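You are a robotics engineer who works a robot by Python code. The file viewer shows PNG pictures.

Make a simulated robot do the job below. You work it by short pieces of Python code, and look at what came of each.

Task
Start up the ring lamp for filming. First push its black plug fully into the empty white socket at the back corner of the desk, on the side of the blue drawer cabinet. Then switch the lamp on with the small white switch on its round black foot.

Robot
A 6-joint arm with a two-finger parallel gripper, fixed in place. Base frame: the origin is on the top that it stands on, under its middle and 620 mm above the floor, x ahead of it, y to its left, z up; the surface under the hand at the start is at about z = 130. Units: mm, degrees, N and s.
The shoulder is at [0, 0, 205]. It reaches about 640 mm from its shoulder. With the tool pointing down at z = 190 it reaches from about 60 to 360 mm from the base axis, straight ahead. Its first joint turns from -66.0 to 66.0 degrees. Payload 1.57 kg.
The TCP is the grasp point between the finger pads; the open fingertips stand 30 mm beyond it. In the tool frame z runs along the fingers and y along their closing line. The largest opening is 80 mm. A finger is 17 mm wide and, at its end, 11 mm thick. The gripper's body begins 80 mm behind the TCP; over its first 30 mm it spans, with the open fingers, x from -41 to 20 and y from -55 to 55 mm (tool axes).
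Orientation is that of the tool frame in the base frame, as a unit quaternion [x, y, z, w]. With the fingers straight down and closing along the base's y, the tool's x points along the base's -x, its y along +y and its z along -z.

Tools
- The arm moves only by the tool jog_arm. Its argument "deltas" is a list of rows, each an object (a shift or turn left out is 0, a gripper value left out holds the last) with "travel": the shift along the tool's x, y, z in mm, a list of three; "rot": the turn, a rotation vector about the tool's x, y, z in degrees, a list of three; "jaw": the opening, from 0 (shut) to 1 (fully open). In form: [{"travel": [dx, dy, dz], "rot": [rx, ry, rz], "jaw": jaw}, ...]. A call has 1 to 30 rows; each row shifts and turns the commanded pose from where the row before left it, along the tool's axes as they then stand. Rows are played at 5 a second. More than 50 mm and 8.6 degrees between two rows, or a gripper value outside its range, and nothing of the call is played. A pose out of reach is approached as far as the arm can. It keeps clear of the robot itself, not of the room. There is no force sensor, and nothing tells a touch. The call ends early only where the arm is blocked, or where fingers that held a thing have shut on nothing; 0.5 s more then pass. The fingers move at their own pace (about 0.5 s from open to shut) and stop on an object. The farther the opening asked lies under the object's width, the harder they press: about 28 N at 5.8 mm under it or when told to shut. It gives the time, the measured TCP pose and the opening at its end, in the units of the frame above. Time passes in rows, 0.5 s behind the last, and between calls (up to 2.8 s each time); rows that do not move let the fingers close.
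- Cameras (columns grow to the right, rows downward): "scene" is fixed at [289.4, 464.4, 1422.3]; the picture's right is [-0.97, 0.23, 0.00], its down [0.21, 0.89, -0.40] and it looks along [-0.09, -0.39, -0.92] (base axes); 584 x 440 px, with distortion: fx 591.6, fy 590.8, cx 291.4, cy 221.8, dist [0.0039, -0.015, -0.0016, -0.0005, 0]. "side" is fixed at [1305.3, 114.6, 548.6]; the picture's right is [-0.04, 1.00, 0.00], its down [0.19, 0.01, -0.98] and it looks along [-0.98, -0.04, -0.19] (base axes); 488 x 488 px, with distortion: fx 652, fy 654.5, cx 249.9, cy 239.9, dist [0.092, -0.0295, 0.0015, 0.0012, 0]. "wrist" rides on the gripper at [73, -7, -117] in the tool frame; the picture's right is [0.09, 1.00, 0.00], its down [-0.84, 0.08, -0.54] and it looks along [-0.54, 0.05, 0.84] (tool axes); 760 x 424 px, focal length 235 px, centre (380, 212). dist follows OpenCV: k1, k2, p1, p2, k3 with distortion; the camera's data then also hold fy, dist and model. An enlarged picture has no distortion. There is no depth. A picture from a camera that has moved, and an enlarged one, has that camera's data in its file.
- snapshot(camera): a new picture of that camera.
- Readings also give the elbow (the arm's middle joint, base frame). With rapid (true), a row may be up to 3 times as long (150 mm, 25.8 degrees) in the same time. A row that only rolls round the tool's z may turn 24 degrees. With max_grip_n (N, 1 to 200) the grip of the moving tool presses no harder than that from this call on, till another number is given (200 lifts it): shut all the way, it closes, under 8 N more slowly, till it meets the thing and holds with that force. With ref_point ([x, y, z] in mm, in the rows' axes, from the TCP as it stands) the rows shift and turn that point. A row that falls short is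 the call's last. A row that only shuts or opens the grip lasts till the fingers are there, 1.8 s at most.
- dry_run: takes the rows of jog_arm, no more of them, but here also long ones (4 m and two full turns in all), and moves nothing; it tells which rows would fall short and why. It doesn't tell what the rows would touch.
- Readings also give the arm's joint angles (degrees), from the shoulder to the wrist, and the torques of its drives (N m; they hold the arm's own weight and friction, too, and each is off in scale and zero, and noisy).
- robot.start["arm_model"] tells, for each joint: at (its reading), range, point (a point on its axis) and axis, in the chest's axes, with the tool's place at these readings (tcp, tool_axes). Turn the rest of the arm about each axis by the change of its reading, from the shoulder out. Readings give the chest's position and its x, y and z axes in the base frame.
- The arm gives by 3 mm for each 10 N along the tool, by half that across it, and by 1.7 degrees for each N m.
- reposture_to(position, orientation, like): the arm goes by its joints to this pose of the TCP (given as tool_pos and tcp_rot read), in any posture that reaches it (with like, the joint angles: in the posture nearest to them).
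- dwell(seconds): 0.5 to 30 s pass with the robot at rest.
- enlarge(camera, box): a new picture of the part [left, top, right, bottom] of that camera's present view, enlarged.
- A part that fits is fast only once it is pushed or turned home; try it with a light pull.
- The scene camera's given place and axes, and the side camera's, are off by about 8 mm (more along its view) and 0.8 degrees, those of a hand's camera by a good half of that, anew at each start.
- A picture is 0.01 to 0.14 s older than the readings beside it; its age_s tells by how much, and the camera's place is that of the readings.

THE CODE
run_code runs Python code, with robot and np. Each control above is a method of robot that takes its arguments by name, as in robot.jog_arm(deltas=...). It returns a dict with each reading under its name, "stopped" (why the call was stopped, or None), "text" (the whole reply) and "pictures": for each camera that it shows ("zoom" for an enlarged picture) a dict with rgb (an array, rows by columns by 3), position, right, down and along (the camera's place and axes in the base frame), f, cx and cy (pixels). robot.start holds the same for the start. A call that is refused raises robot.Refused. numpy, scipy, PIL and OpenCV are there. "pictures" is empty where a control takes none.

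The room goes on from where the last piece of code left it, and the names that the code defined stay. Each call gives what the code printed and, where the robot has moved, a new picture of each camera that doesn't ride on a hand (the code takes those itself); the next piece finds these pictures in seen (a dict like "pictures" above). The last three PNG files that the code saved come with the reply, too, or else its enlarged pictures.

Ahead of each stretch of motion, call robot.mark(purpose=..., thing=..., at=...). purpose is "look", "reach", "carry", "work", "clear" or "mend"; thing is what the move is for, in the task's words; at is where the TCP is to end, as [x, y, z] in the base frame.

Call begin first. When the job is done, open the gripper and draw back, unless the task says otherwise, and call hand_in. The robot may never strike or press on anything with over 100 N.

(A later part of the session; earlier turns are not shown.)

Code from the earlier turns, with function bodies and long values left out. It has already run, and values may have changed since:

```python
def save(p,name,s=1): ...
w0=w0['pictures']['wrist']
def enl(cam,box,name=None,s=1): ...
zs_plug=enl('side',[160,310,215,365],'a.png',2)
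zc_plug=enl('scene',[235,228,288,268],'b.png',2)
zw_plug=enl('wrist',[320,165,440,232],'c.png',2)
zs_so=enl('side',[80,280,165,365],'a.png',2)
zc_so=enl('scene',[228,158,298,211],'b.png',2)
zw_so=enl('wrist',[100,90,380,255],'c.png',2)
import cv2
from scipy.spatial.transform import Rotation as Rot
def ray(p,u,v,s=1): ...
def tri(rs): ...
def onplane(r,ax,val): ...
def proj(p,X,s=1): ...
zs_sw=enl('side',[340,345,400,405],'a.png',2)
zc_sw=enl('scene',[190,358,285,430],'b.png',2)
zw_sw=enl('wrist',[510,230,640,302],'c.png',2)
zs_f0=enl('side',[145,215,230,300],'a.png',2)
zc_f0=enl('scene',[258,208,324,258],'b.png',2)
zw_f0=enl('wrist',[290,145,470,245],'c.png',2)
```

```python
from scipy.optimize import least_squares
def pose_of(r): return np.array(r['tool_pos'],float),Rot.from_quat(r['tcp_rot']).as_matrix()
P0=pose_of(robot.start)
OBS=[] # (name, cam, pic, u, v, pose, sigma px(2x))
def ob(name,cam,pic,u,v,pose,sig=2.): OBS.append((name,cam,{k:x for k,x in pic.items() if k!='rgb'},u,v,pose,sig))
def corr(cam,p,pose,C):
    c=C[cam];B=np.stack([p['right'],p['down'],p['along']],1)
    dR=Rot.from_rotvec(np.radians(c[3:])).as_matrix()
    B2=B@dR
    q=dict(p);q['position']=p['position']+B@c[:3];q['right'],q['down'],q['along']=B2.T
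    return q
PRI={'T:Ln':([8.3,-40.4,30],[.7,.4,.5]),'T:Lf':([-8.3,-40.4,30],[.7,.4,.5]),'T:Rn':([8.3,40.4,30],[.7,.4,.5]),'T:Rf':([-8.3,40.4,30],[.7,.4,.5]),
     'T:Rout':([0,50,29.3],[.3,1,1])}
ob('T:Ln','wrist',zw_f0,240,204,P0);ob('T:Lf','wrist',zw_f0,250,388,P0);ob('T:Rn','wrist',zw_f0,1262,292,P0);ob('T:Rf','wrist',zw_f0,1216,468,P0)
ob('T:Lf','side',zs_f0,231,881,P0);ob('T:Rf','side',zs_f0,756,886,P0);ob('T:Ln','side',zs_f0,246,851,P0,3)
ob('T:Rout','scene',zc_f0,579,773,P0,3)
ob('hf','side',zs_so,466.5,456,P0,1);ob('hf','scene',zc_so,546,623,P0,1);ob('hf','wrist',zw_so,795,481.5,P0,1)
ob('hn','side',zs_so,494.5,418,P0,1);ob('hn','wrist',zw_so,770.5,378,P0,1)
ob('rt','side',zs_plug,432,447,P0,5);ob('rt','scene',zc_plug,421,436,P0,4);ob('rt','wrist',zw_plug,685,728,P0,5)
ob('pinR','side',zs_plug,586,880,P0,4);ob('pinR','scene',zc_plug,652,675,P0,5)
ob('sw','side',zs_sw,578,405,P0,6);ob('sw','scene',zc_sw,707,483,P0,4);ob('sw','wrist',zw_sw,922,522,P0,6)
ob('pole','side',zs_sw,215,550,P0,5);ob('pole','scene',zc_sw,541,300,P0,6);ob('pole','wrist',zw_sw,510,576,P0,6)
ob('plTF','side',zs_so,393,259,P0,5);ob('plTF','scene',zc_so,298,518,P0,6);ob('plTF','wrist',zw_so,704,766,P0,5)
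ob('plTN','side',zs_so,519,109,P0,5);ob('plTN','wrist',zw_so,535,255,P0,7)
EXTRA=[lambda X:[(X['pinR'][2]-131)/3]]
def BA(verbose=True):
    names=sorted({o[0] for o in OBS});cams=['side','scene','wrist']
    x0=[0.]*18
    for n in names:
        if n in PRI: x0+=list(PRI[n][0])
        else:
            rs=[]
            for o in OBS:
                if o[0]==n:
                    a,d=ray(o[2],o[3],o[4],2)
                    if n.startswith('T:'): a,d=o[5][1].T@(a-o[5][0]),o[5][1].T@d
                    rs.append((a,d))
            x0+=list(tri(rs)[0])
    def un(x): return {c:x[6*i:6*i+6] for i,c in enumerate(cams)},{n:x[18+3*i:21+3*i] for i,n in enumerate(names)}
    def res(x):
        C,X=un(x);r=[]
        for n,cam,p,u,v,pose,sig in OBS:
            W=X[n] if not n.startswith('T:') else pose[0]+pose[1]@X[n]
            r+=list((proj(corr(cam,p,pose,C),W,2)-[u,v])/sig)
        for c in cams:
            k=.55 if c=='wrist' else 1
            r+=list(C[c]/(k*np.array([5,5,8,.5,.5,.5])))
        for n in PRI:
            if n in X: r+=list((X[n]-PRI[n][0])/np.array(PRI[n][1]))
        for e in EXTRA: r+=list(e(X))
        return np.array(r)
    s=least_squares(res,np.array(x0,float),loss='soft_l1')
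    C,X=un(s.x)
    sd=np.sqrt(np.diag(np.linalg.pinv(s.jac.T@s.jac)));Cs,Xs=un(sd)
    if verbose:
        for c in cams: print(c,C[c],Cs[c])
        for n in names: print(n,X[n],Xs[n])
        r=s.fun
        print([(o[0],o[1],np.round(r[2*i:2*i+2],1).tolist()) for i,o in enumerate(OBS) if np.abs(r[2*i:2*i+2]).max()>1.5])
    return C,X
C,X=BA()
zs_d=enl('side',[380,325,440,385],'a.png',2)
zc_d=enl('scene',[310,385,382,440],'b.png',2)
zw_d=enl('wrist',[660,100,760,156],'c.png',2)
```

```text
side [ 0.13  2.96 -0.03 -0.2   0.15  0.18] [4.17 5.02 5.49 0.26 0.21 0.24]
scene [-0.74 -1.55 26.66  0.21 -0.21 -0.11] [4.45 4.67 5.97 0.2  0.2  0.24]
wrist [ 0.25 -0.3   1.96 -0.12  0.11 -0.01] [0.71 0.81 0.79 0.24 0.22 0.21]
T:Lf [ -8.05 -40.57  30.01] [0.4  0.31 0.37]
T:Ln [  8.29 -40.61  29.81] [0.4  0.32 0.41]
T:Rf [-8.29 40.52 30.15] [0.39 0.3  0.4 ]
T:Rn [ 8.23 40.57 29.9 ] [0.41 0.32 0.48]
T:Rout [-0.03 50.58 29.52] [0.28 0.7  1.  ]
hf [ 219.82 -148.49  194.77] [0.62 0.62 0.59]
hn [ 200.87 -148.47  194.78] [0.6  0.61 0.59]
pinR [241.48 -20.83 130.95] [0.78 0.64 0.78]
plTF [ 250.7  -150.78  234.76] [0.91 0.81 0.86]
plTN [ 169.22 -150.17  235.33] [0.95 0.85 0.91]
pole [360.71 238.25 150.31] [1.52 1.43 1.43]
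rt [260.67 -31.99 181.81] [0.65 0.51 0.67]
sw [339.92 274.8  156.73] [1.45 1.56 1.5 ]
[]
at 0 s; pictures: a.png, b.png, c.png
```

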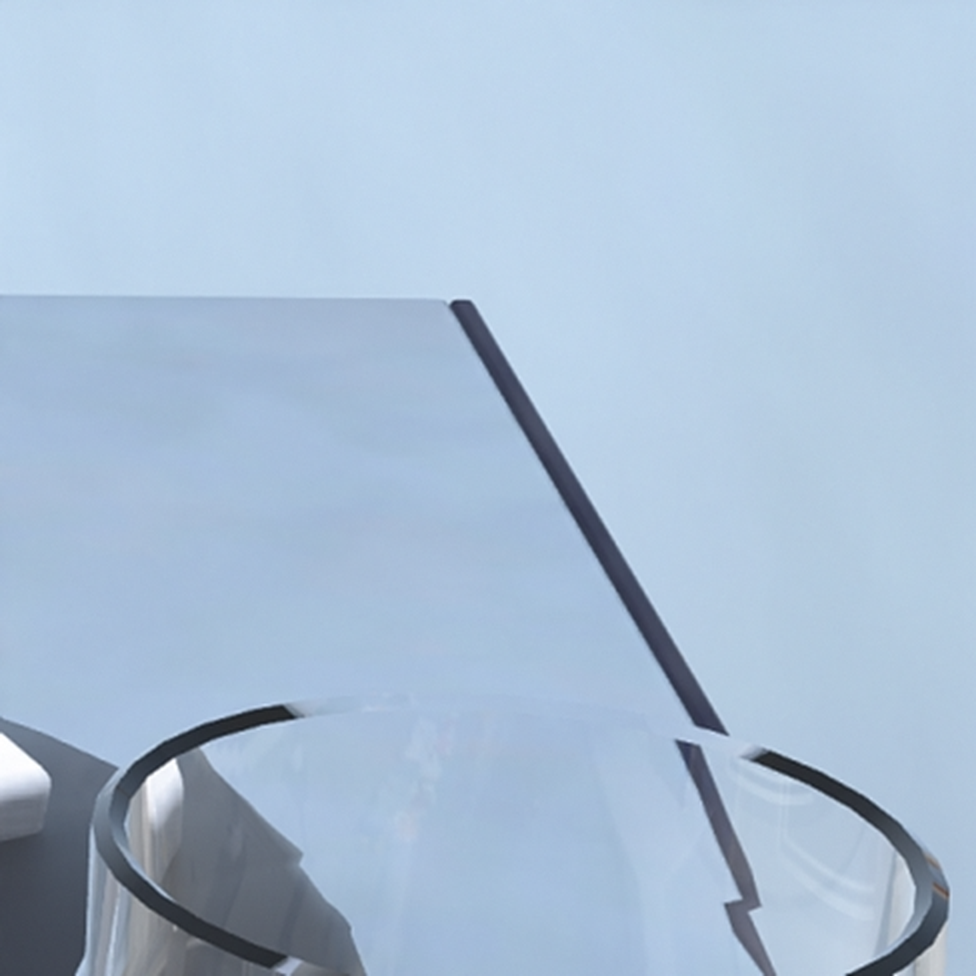

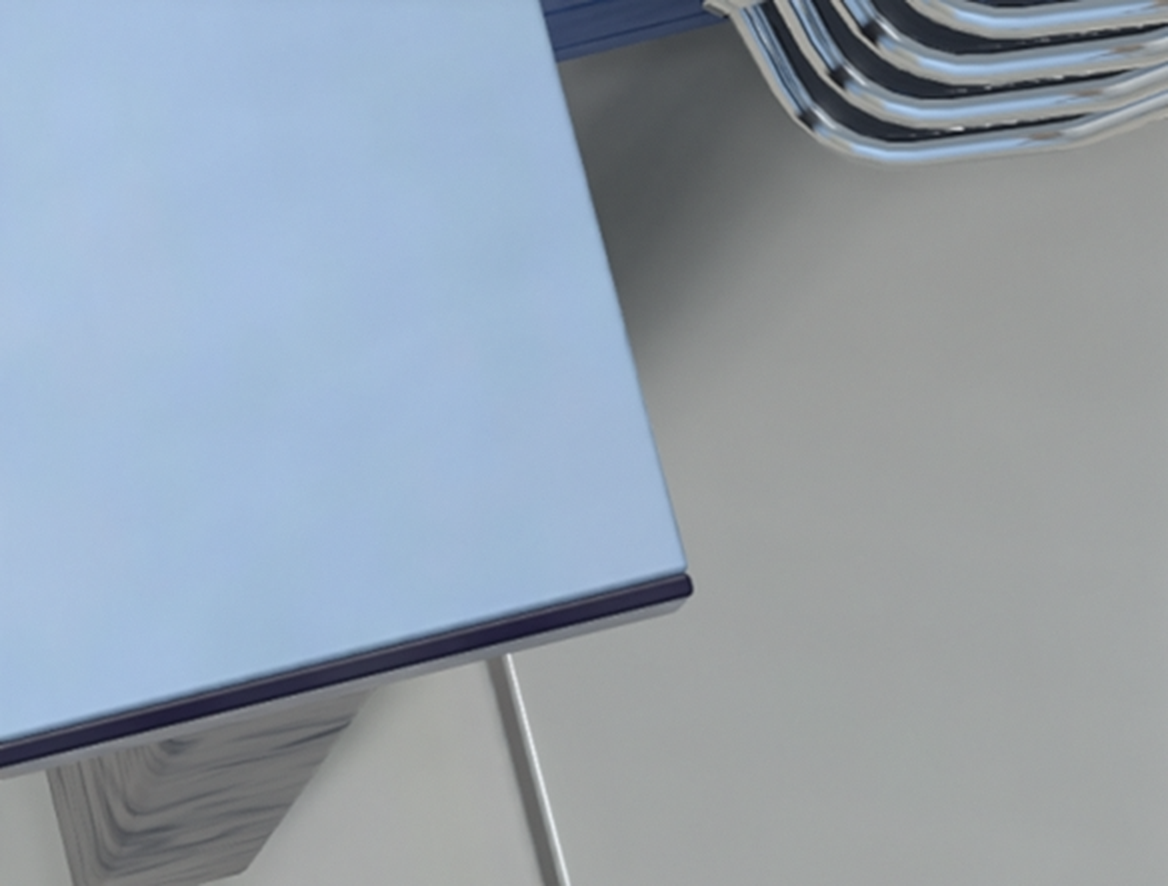

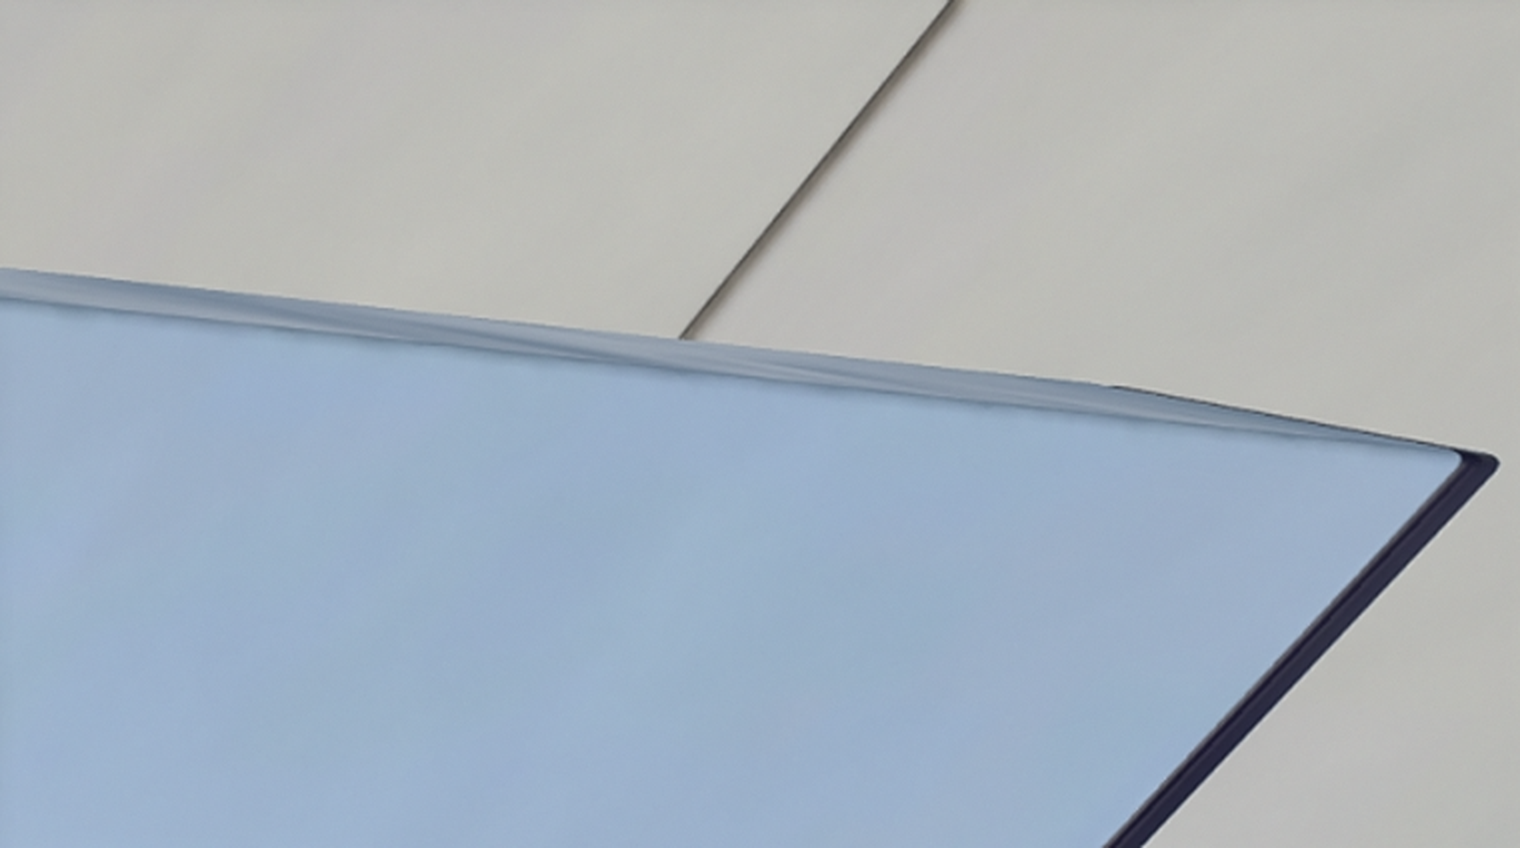

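```python
ob('dc','side',zs_d,447,300,P0,2);ob('dc','scene',zc_d,687,570,P0,2);ob('dc','wrist',zw_d,1466,452,P0,4)
EXTRA=[lambda X:[(X['pinR'][2]-X['dc'][2]-1)/1,(X['dc'][2]-130)/2,(X['hf'][2]-X['hn'][2])/.1]]
C,X=BA()
def cp(cam,p): return corr(cam,p,None,C)
# rounded box fit: ray distance to the inner box == r
def raybox(o,d,h):
    t0=-o@d;lo,hi=t0-60,t0+60
    f=lambda t:(lambda q:np.linalg.norm(np.maximum(q,0))+min(q.max(),0))(np.abs(o+t*d)-h)
    for _ in range(50):
        a=lo+(hi-lo)*.382;b=lo+(hi-lo)*.618
        if f(a)<f(b):hi=b
        else:lo=a
    return f((lo+hi)/2)
sil=[('side',zs_plug,[(265,620),(270,720),(285,762),(340,778),(450,781),(595,782),(630,758),(660,665),(680,600),(677,500),(660,450),(620,432),(520,428),(380,425),(335,440),(300,510),(277,570)]),
('scene',zc_plug,[(430,329),(540,304),(650,281),(700,292),(735,342),(755,420),(780,570),(775,622),(740,645),(600,676),(500,698),(460,684),(425,635),(405,540),(395,352)]),
('wrist',zw_plug,[(605,199),(740,218),(880,238),(920,258),(941,300),(940,410),(915,520),(890,630),(860,660),(820,667),(560,635),(510,615),(492,570),(510,410),(530,255),(560,210)])]
rs=[ray(cp(c,p),u,v,2) for c,p,l in sil for u,v in l]
def rb(x):
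    R=Rot.from_rotvec(np.radians(x[3:6])).as_matrix()
    return [raybox(R.T@(o-x[:3]),R.T@d,x[6:9]/2-x[9])-x[9] for o,d in rs]
s=least_squares(rb,[244,-31,160,0,0,0,36,36,24,5],diff_step=None,x_scale=1)
print(s.x,np.abs(s.fun).max(),np.std(s.fun))
PL=s.x
Rp=Rot.from_rotvec(np.radians(PL[3:6])).as_matrix()
print('pin in plug',Rp.T@(X['pinR']-PL[:3]),'relief',Rp.T@(X['rt']-PL[:3]))
for uv in [(366,800),(413,800),(392,886)]: print(onplane(ray(cp('side',zs_plug),*uv,2),0,X['pinR'][0]))
```

```text
side [-0.79  0.81  1.   -0.3   0.18  0.07] [3.6  3.73 5.14 0.18 0.18 0.13]
scene [-1.15 -0.98 29.32  0.24 -0.19 -0.2 ] [4.42 4.36 5.63 0.19 0.2  0.2 ]
wrist [-0.26  0.08  1.95 -0.    0.28  0.04] [0.54 0.66 0.78 0.19 0.16 0.16]
T:Lf [ -8.09 -40.56  30.06] [0.39 0.31 0.36]
T:Ln [  8.23 -40.63  29.85] [0.39 0.32 0.39]
T:Rf [-8.32 40.52 30.08] [0.37 0.3  0.36]
T:Rn [ 8.17 40.6  29.88] [0.4  0.33 0.49]
T:Rout [ 0.01 50.55 29.47] [0.27 0.67 0.98]
dc [141.15 364.33 129.65] [1.34 1.86 1.03]
hf [ 219.8  -148.31  194.57] [0.55 0.6  0.49]
hn [ 200.86 -148.31  194.56] [0.54 0.59 0.49]
pinR [241.19 -20.74 130.91] [0.73 0.55 0.75]
plTF [ 250.66 -150.6   234.56] [0.84 0.8  0.76]
plTN [ 169.3  -150.11  235.11] [0.93 0.85 0.85]
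pole [359.98 238.26 150.9 ] [1.39 1.4  1.05]
rt [260.45 -31.85 181.86] [0.61 0.49 0.65]
sw [339.17 274.72 157.44] [1.32 1.55 1.06]
[]
[244.92 -30.72 160.61   0.42   9.43  -3.24  35.38  35.38  23.42   5.68] 0.3796738659799441 0.16528539749852278
pin in plug [  0.64   9.67 -30.02] relief [11.87 -0.19 23.52]
[241.19 -42.03 138.99]
[241.19 -37.44 139.05]
[241.19 -39.67 130.2 ]
at 0 s; pictures: none, as the robot has not moved
```

```python
from scipy.spatial.transform import Slerp
def Rv(v): return Rot.from_rotvec(np.radians(v)).as_matrix()
CMD=[P0[0].copy(),P0[1].copy()]
def rows_from(poses,start=None,jaws=None):
    p,R=start if start is not None else CMD;rows=[]
    for i,(q,S) in enumerate(poses):
        r={'travel':(R.T@(q-p)).tolist(),'rot':np.degrees(Rot.from_matrix(R.T@S).as_rotvec()).tolist()}
        if jaws is not None and jaws[i] is not None: r['jaw']=float(jaws[i])
        rows.append(r);p,R=q,S
    return rows
def ease(t): return t*t*(3-2*t)
def rint(A,B,s): return A@Rot.from_rotvec(Rot.from_matrix(A.T@B).as_rotvec()*s).as_matrix()
def line(a,b,n,e=ease): return [(a[0]+(b[0]-a[0])*e(i/n),rint(a[1],b[1],e(i/n))) for i in range(1,n+1)]
def go(poses,jaws=None,**kw):
    global LAST
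    r=robot.jog_arm(deltas=rows_from(poses,None,jaws),**kw);LAST=r
    CMD[0],CMD[1]=poses[-1][0].copy(),poses[-1][1].copy()
    p,R=pose_of(r);print(r['text']);print('stopped',r['stopped'],'err',p-CMD[0],np.degrees(Rot.from_matrix(R@CMD[1].T).as_rotvec()))
    return r
AM=robot.start['arm_model'];CH=np.array([0.3,-.3,205.])
def FK(q):
    T=np.eye(4);pts=[]
    for i in range(7):
        ax=np.array(AM['axis'][i]);pt=np.array(AM['point'][i])+CH
        pts.append(T[:3,:3]@pt+T[:3,3])
        M=np.eye(4);M[:3,:3]=Rv(ax*(q[i]-AM['at'][i]));M[:3,3]=pt-M[:3,:3]@pt;T=T@M
    return T[:3,:3]@(np.array(AM['tcp'])+CH)+T[:3,3],T[:3,:3]@np.array(AM['tool_axes']).T,np.array(pts)
def IK(p,R,q0):
    def f(q):
        a,B,_=FK(q);return np.r_[a-p,200*Rot.from_matrix(B@R.T).as_rotvec(),q[2]]
    return least_squares(f,q0).x
a=np.radians(30)
R_pt=np.array([[-np.cos(a),0,-np.sin(a)],[0,1,0],[np.sin(a),0,-np.cos(a)]]).T  # tool in plug frame
tip_p=np.array([2.3,0,-4.5]);tcp_p=tip_p-30*R_pt[:,2]
def tool_from_plug(c,R): return (c+R@tcp_p,R@R_pt)
G=tool_from_plug(PL[:3],Rp)
PRE=(G[0]-G[1][:,2]*38,G[1])
HOLE=(X['hf']+X['hn'])/2
R_ps=np.array([[0,0,-1],[-1,0,0],[0,1,0]],float).T;print(np.linalg.det(R_ps))
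cpre=HOLE+[0,11.7+19+9,0]
def carry(c0,R0,c1,R1,n=24):
    out=[]
    for i in range(1,n+1):
        s=ease(i/n);b=[c0,c0+[0,0,60],c1+[0,45,5],c1]
        c=(1-s)**3*b[0]+3*s*(1-s)**2*b[1]+3*s*s*(1-s)*b[2]+s**3*b[3]
        out.append(tool_from_plug(c,rint(R0,R1,ease(np.clip((i-2)/(n-3),0,1)))))
    return out
path=line(CMD,PRE,7)+line(PRE,G,3)+carry(PL[:3],Rp,cpre,R_ps,26)+[tool_from_plug(HOLE+[0,5,0],R_ps)]
q=np.array(AM['at'])
for p,R in path:
    q=IK(p,R,q);print(p,q,FK(q)[2][5])
print(robot.dry_run(deltas=rows_from([PRE,G]+path[10:]))['text'])
```

```text
1.0
[190.58 -33.1  265.78] [-2.41 -7.14 -0.   90.19 -0.08 95.71  2.58] [185.83 -32.91 479.73]
[195.42 -32.57 258.78] [-2.77 -9.13  0.   94.41 -0.31 90.57  3.39] [179.78 -32.07 472.2 ]
[202.04 -31.85 249.2 ] [ -3.33 -11.76  -0.   100.23  -0.74  83.4    4.64] [171.57 -30.78 461.01]
[209.25 -31.06 238.76] [ -4.08 -14.46  -0.   106.63  -1.4   75.39   6.26] [162.81 -29.19 447.65]
[215.87 -30.34 229.18] [ -4.89 -16.75   0.   112.57  -2.27  67.81   8.06] [155.02 -27.58 434.33]
[220.71 -29.81 222.17] [ -5.56 -18.28  -0.   116.97  -3.12  62.1    9.65] [149.5  -26.3  423.95]
[222.59 -29.61 219.46] [ -5.84 -18.84  -0.   118.69  -3.52  59.84  10.34] [147.42 -25.78 419.78]
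[226.04 -29.78 210.23] [ -5.63 -17.75   0.   120.6   -3.55  56.84  10.33] [150.87 -25.95 410.56]
[232.46 -30.1  193.1 ] [ -5.28 -15.39  -0.   123.86  -3.66  51.2   10.34] [157.29 -26.27 393.43]
[235.92 -30.27 183.88] [ -5.1  -13.93  -0.   125.46  -3.74  48.14  10.38] [160.75 -26.44 384.2 ]
[235.92 -30.27 184.65] [ -5.1  -13.98  -0.   125.26  -3.73  48.38  10.36] [160.75 -26.44 384.98]
[235.89 -30.3  186.84] [ -5.09 -14.12  -0.   124.71  -3.69  49.08  10.29] [160.72 -26.47 387.17]
[235.92 -30.33 190.24] [ -5.26 -14.03   0.   123.52  -3.86  50.55   9.99] [161.96 -25.87 391.  ]
[236.06 -30.38 194.58] [ -5.78 -13.44   0.   121.49  -4.46  53.07   9.28] [165.58 -24.04 396.54]
[236.19 -30.53 199.5 ] [ -6.6  -12.36  -0.   118.78  -5.42  56.41   8.12] [171.2  -21.01 403.17]
[236.22 -30.85 204.64] [ -7.68 -10.85   0.   115.62  -6.67  60.34   6.52] [178.42 -16.75 410.21]
[236.03 -31.43 209.65] [ -9.    -8.98  -0.   112.22  -8.2   64.65   4.47] [186.82 -11.22 416.94]
[235.57 -32.32 214.24] [-10.53  -6.84   0.   108.84  -9.97  69.09   2.02] [195.92  -4.41 422.67]
[234.77 -33.56 218.15] [-12.22  -4.54  -0.   105.71 -11.97  73.46  -0.79] [205.24   3.67 426.81]
[233.62 -35.21 221.23] [-14.05  -2.2    0.   103.09 -14.2   77.55  -3.9 ] [214.25  12.87 428.86]
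[232.12 -37.28 223.37] [-15.96   0.06  -0.   101.19 -16.63  81.19  -7.21] [222.47  22.99 428.48]
[230.29 -39.79 224.54] [-17.92   2.14  -0.   100.17 -19.23  84.25 -10.62] [229.47  33.73 425.52]
[228.21 -42.74 224.79] [-19.88   3.97  -0.   100.13 -21.96  86.63 -14.03] [234.87  44.7  420.  ]
[225.94 -46.1  224.22] [-21.81   5.51   0.   101.05 -24.76  88.34 -17.32] [238.45  55.49 412.16]
[223.57 -49.85 222.97] [-23.65   6.76   0.   102.86 -27.59  89.41 -20.4 ] [240.11  65.66 402.36]
[221.2  -53.91 221.22] [-25.39   7.73  -0.   105.4  -30.39  89.91 -23.2 ] [239.88  74.85 391.12]
[218.92 -58.22 219.14] [-26.98   8.47  -0.   108.46 -33.12  89.96 -25.67] [237.97  82.74 379.02]
[216.83 -62.68 216.92] [-28.4    9.02  -0.   111.84 -35.75  89.67 -27.79] [234.7   89.15 366.67]
[214.99 -67.16 214.73] [-29.61   9.43   0.   115.31 -38.24  89.15 -29.57] [230.46  94.   354.66]
[213.45 -71.53 212.69] [-30.6    9.73   0.   118.68 -40.55  88.51 -31.02] [225.74  97.35 343.55]
[212.24 -75.65 210.91] [-31.35   9.94   0.   121.77 -42.64  87.83 -32.16] [221.    99.35 333.77]
[211.35 -79.35 209.46] [-31.86  10.08   0.   124.43 -44.45  87.17 -33.02] [216.7  100.24 325.7 ]
[210.76 -82.5  208.37] [-32.13  10.15   0.   126.52 -45.91  86.61 -33.64] [213.26 100.29 319.63]
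[210.44 -84.94 207.66] [-32.19  10.16  -0.   127.92 -46.92  86.17 -34.02] [211.02  99.73 315.78]
[210.33 -86.54 207.33] [-32.02  10.1    0.   128.53 -47.41  85.88 -34.17] [210.23  98.76 314.37]
[210.33 -87.13 207.26] [-31.89  10.06  -0.   128.63 -47.51  85.78 -34.2 ] [210.22  98.18 314.31]
[ 210.33 -121.83  207.26] [-23.13   7.16  -0.   133.16 -53.89  80.35 -36.56] [210.22  63.48 314.3 ]
every row is in reach
at 0 s; pictures: scene, side
```

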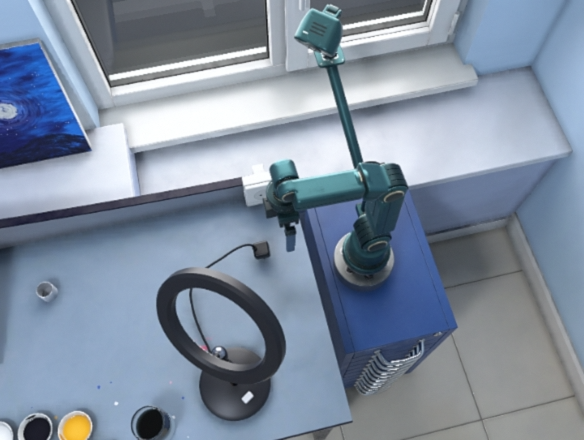

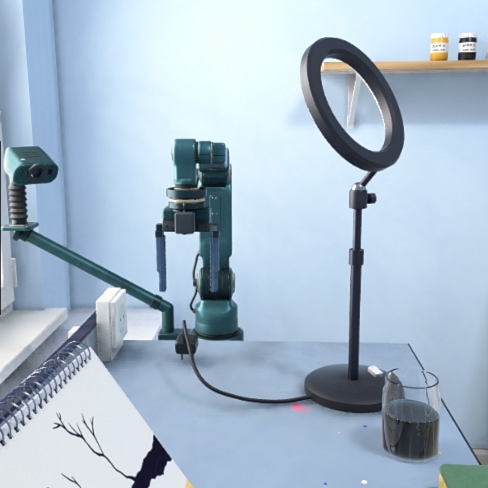

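```python
robot.mark(purpose='reach',thing='black plug',at=G[0].round(1).tolist())
r=go(line(CMD,PRE,8),jaws=[.75]+[None]*7)
P1=pose_of(r)
w1=robot.snapshot(camera='wrist')['pictures']['wrist']
def box_at(cam,W,half,base=None):
    base=base or (robot.snapshot(camera=cam)['pictures'][cam])
    u,v=proj(cp(cam,base),W);h,w=base['rgb'].shape[:2]
    hw=half*w/h
    u=np.clip(u,hw,w-hw);v=np.clip(v,half,h-half)
    return [int(round(x)) for x in (u-hw,v-half,u+hw,v+half)]
zw_p1=enl('wrist',box_at('wrist',PL[:3],55),'a.png',2)
zw_s1=enl('wrist',box_at('wrist',HOLE,85),'b.png',2)
zs_p1=enl('side',box_at('side',PL[:3]+[0,0,12],40),'c.png',2)
print(proj(cp('wrist',zw_s1),np.array([X['hf'],X['hn']]),2),proj(cp('wrist',zw_p1),X['rt'],2),proj(cp('side',zs_p1),X['rt'],2))
```

```text
time: 2.1
tool_pos: [223.2, -29.3, 219.6]
tcp_rot: [0.027, 0.984, -0.004, 0.179]
grip_width: 60.3
joint angles: [-5.8, -18.7, 0.0, 118.2, -3.5, 60.2, 10.1]
joint torques: [0.29, -1.23, -0.09, -2.38, -0.37, -0.38, -0.02]
elbow: [-50.3, -3.9, 426.9]
joints allow a turn about the tool's z of: [160.0, -180.0]
chest position: [0.3, -0.3, 205.3]
chest axes: [[1.0, 0.0, 0.0], [0.0, 1.0, 0.0], [0.0, 0.0, 1.0]]
stopped None err [0.61 0.31 0.14] [-0.05 -0.05  0.13]
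[[809.09 482.98]
 [706.83 356.7 ]] [737.93 675.73] [457.75 476.88]
at 2 s; pictures: scene, side, a.png, b.png, c.png
```

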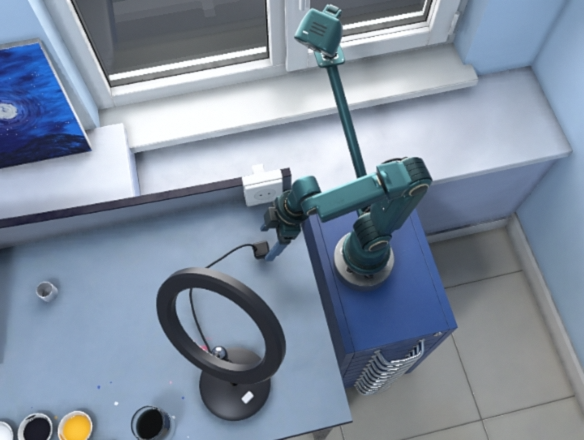

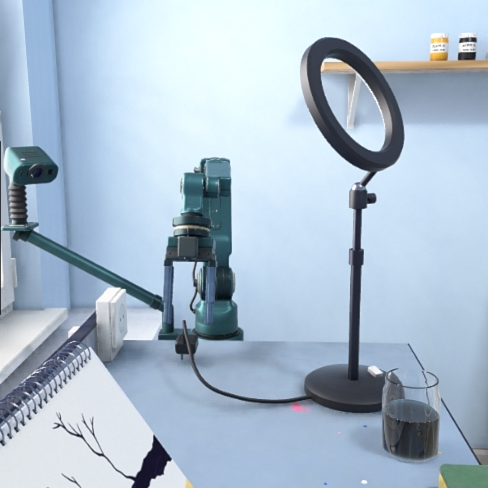

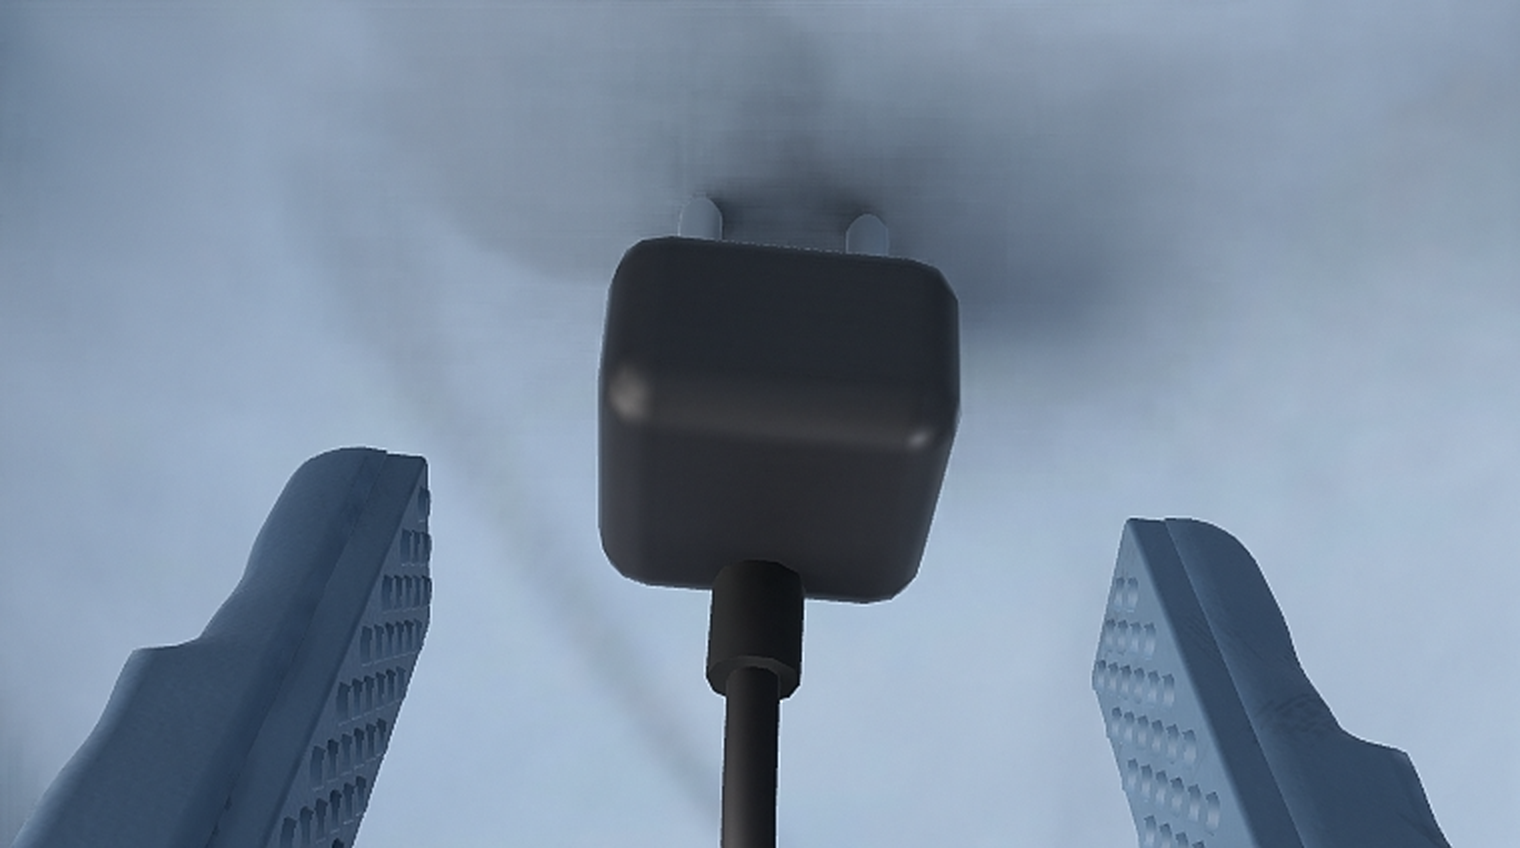

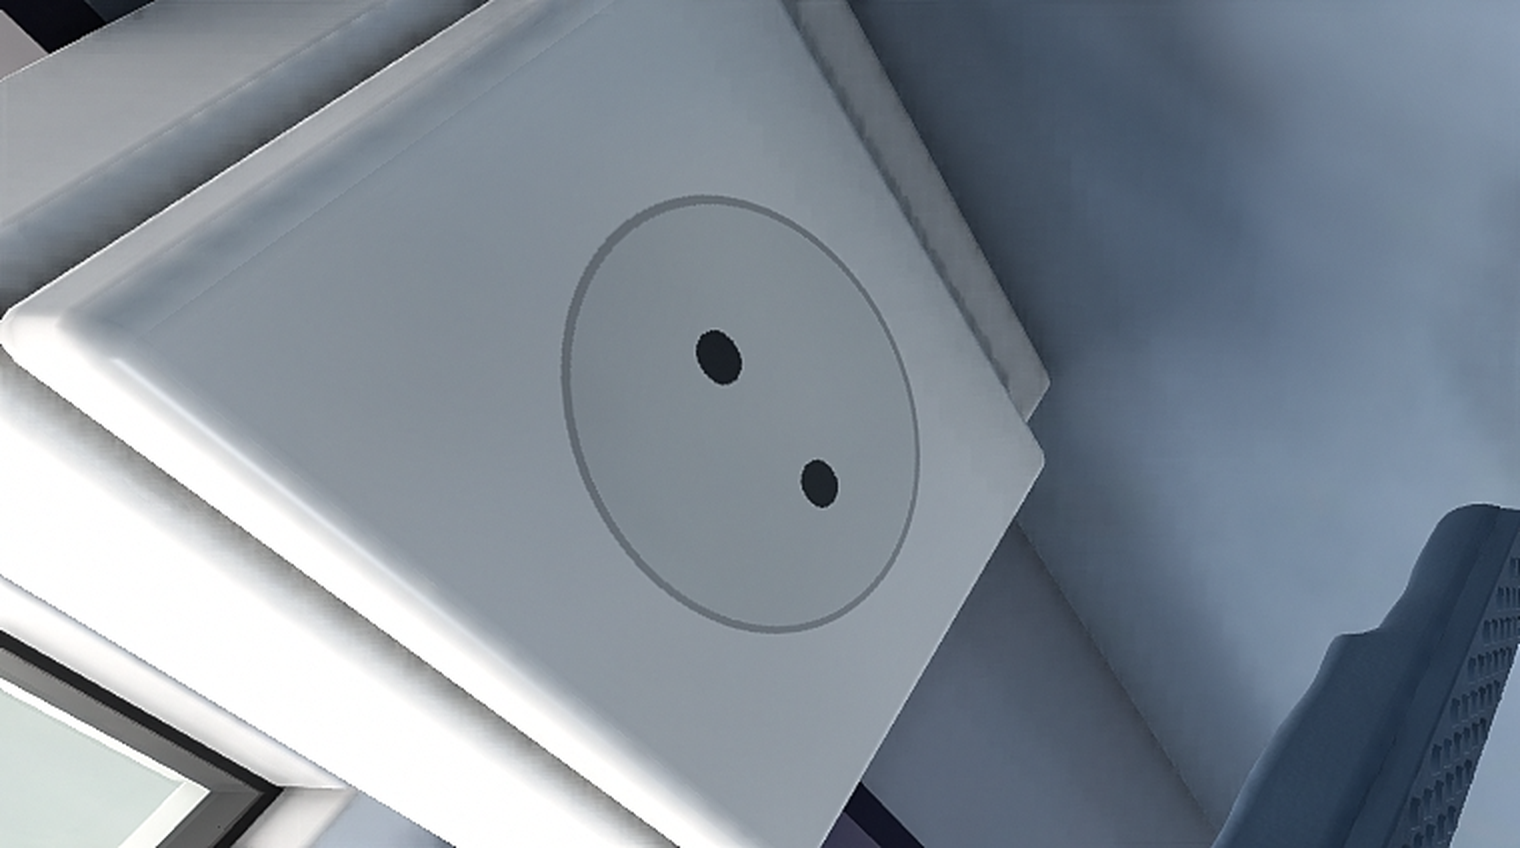

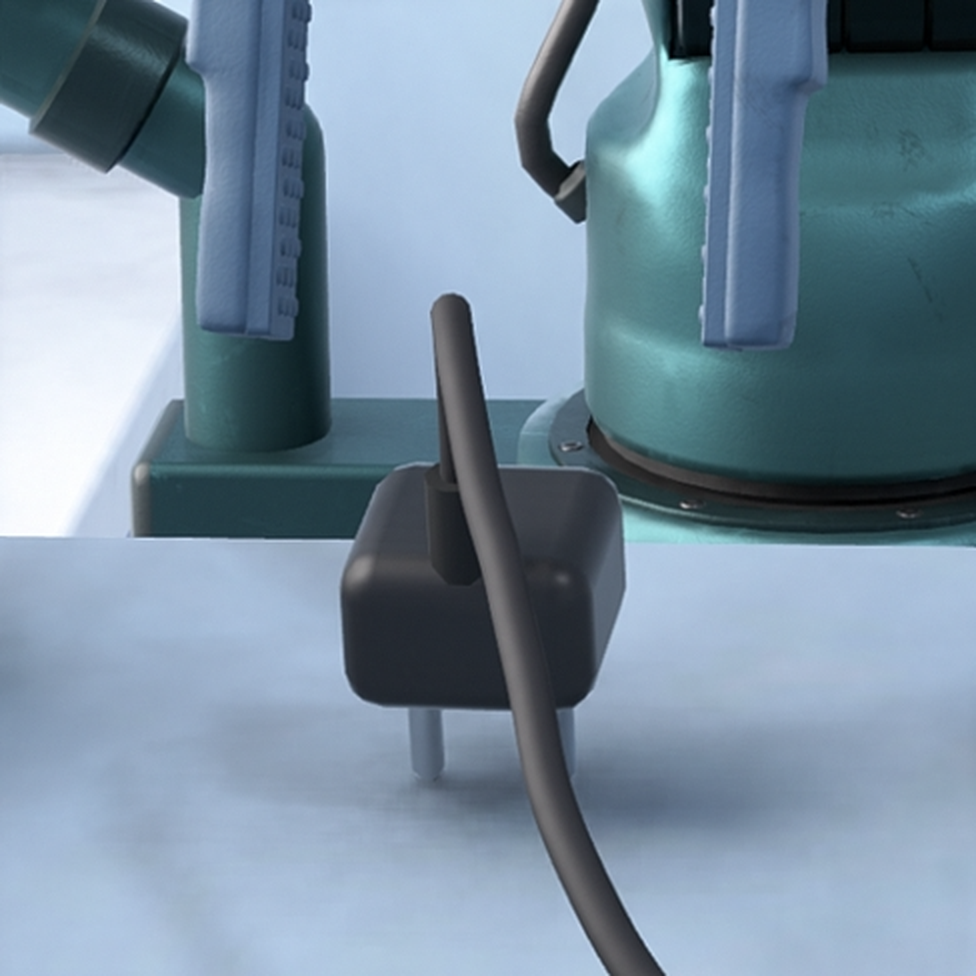

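```python
def blobs(p,guess,rad=22):
    g=np.asarray(p['rgb']).astype(float).mean(2);out=[]
    for u,v in guess:
        u,v=u/2,v/2;x0,y0=max(0,int(u-rad)),max(0,int(v-rad));s=g[y0:int(v+rad),x0:int(u+rad)]
        th=(np.median(s)+np.percentile(s,1))/2
        n,lab,st,ce=cv2.connectedComponentsWithStats((s<th).astype('uint8'))
        k=1+np.argmax(st[1:,4]);out.append(((ce[k][0]+x0+.5)*2,(ce[k][1]+y0+.5)*2))
    return np.array(out)
zc_s1=enl('scene',box_at('scene',HOLE,32),'a.png',2)
hc=blobs(zc_s1,proj(cp('scene',zc_s1),np.array([X['hf'],X['hn']]),2),16);print(hc,proj(cp('scene',zc_s1),np.array([X['hf'],X['hn']]),2))
hw=blobs(zw_s1,[(819,483),(719,357)],25);print(hw)
print(blobs(zw_so,[(795,481),(770,378)],16),blobs(zs_so,[(466,456),(494,418)],11))
for n,a_,b_ in zip(['hf','hn'],hc,hw):
    ob(n,'scene',zc_s1,*a_,P1,1);ob(n,'wrist',zw_s1,*b_,P1,1)
ob('rt','wrist',zw_p1,753,680,P1,4);ob('pinR','wrist',zw_p1,868,221,P1,4)
PRI.update({'T:Ln1':([8.3,-30.6,30],[.5,.3,.3]),'T:Rn1':([8.3,30.6,30],[.5,.3,.3])})
ob('T:Ln1','wrist',zw_p1,427,456,P1);ob('T:Rn1','wrist',zw_p1,1127,517,P1)
ob('T:Ln1','side',zs_p1,294,339,P1,3)
PRI['T:Rf1']=([-8.3,30.6,30],[.5,.3,.3]);ob('T:Rf1','side',zs_p1,702,343,P1,3)
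def BA(verbose=True):
    global DP
    names=sorted({o[0] for o in OBS});cams=['side','scene','wrist']
    pids=list(dict.fromkeys(id(o[5]) for o in OBS))
    x0=[0.]*18
    for n in names:
        if n in PRI: x0+=list(PRI[n][0])
        else:
            rs=[]
            for o in OBS:
                if o[0]==n:
                    a,d=ray(o[2],o[3],o[4],2)
                    if n.startswith('T:'): a,d=o[5][1].T@(a-o[5][0]),o[5][1].T@d
                    rs.append((a,d))
            x0+=list(tri(rs)[0])
    k0=len(x0);x0+=[0.]*(6*len(pids))
    def un(x): return {c:x[6*i:6*i+6] for i,c in enumerate(cams)},{n:x[18+3*i:21+3*i] for i,n in enumerate(names)},{p:x[k0+6*i:k0+6*i+6] for i,p in enumerate(pids)}
    def res(x):
        C,X,D=un(x);r=[];DR={k:Rv(d[3:]) for k,d in D.items()}
        for n,cam,p,u,v,pose,sig in OBS:
            d=D[id(pose)];dR=DR[id(pose)]
            W=X[n] if not n.startswith('T:') else pose[0]+d[:3]+dR@pose[1]@X[n]
            if cam=='wrist': W=pose[0]+dR.T@(W-pose[0]-d[:3])
            r+=list((proj(corr(cam,p,pose,C),W,2)-[u,v])/sig)
        for c in cams:
            k=.55 if c=='wrist' else 1
            r+=list(C[c]/(k*np.array([5,5,12,.5,.5,.5])))
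        for d in D.values(): r+=list(d/np.array([.4,.4,.4,.15,.15,.15]))
        for n in PRI:
            if n in X: r+=list((X[n]-PRI[n][0])/np.array(PRI[n][1]))
        for e in EXTRA: r+=list(e(X))
        return np.array(r)
    s=least_squares(res,np.array(x0,float),loss='soft_l1')
    C,X,DP=un(s.x)
    sd=np.sqrt(np.diag(np.linalg.pinv(s.jac.T@s.jac)));Cs,Xs,_=un(sd)
    if verbose:
        for c in cams: print(c,C[c],Cs[c])
        for n in names: print(n,X[n],Xs[n])
        for d in DP.values(): print('pose',d)
        r=s.fun
        print([(o[0],o[1],np.round(r[2*i:2*i+2],1).tolist()) for i,o in enumerate(OBS) if np.abs(r[2*i:2*i+2]).max()>1.5])
    return C,X
C,X=BA()
for p,P in((w0,P0),(w1,P1)): print(P[1].T@(p['position']-P[0]),1000*P[1].T@p['along'],1000*P[1].T@p['right'])
```

```text
[[533.37 460.57]
 [645.27 437.35]] [[532.13 460.62]
 [644.32 437.03]]
[[819.64 483.66]
 [718.99 357.38]]
[[794.9  481.67]
 [770.86 378.2 ]] [[466.29 456.39]
 [494.44 418.4 ]]
side [ 0.14  1.05 -2.01 -0.3   0.14  0.04] [3.55 3.69 5.85 0.18 0.18 0.13]
scene [-1.37 -0.67 26.07  0.25 -0.19 -0.3 ] [4.39 4.28 6.47 0.19 0.19 0.2 ]
wrist [-0.7  -0.11  1.82 -0.03  0.27 -0.02] [0.64 0.62 0.88 0.2  0.2  0.16]
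T:Lf [ -8.1  -41.06  30.18] [0.34 0.4  0.36]
T:Ln [  8.26 -41.15  29.93] [0.33 0.39 0.38]
T:Ln1 [  8.24 -30.36  29.97] [0.31 0.33 0.27]
T:Rf [-8.33 40.19 30.36] [0.33 0.3  0.39]
T:Rf1 [-8.27 30.71 29.85] [0.5  0.3  0.32]
T:Rn [ 8.23 40.21 30.07] [0.35 0.32 0.48]
T:Rn1 [ 8.29 31.29 29.93] [0.31 0.36 0.31]
T:Rout [-0.04 50.43 29.49] [0.27 0.65 0.98]
dc [140.59 365.35 129.07] [1.46 2.06 1.02]
hf [ 220.22 -148.6   194.09] [0.58 0.81 0.5 ]
hn [ 201.18 -148.59  194.08] [0.58 0.81 0.5 ]
pinR [241.14 -20.62 130.09] [0.68 0.6  0.71]
plTF [ 251.2  -150.89  234.15] [0.87 0.97 0.79]
plTN [ 169.57 -150.46  234.72] [0.99 1.03 0.9 ]
pole [360.24 239.15 150.38] [1.51 1.47 1.03]
rt [260.92 -31.61 181.57] [0.65 0.58 0.63]
sw [339.31 275.72 156.95] [1.45 1.64 1.06]
pose [ 0.14  0.3  -0.12  0.08  0.    0.05]
pose [-0.15 -0.28  0.18 -0.01 -0.01 -0.04]
[]
[  72.86   -6.4  -117.65] [-538.82   49.8   840.98] [ 91.7  995.8   -0.28]
[  73.3    -5.17 -118.62] [-539.     49.14  840.83] [ 92.28 995.73   0.74]
at 2 s; pictures: a.png
```

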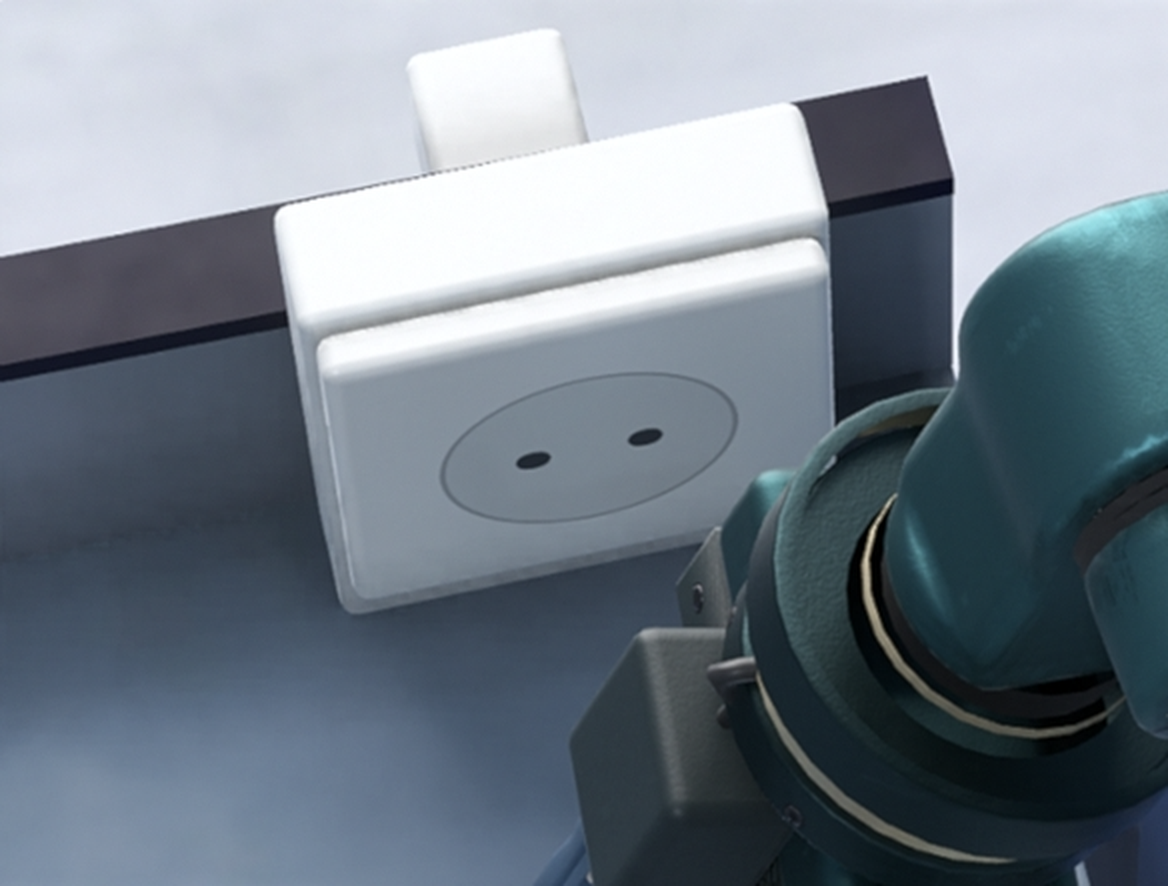

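```python
G=(G[0]+[0.2,0.1,-0.4],G[1])
r=go(line(CMD,G,5)+[G,G],jaws=[.6,None,None,None,None,None,0])
P2=pose_of(r)
zw_p2=enl('wrist',box_at('wrist',PL[:3],55),'a.png',2)
zc_p2=enl('scene',box_at('scene',PL[:3],30),'b.png',2)
zs_p2=enl('side',box_at('side',PL[:3]+[0,0,12],40),'c.png',2)
```

```text
time: 4.1
tool_pos: [235.5, -31.5, 182.3]
tcp_rot: [0.026, 0.984, -0.004, 0.178]
grip_width: 35.1
joint angles: [-4.8, -13.8, 0.0, 125.5, -3.6, 48.1, 9.8]
joint torques: [-0.21, -1.98, -0.08, -2.47, -0.36, -0.3, 0.02]
elbow: [-31.9, -1.6, 430.7]
joints allow a turn about the tool's z of: [160.0, -180.0]
chest position: [0.3, -0.3, 205.3]
chest axes: [[1.0, 0.0, 0.0], [0.0, 1.0, 0.0], [0.0, 0.0, 1.0]]
stopped None err [-0.62 -1.33 -1.18] [-0.07  0.07  0.24]
at 4 s; pictures: scene, side, a.png, b.png, c.png
```

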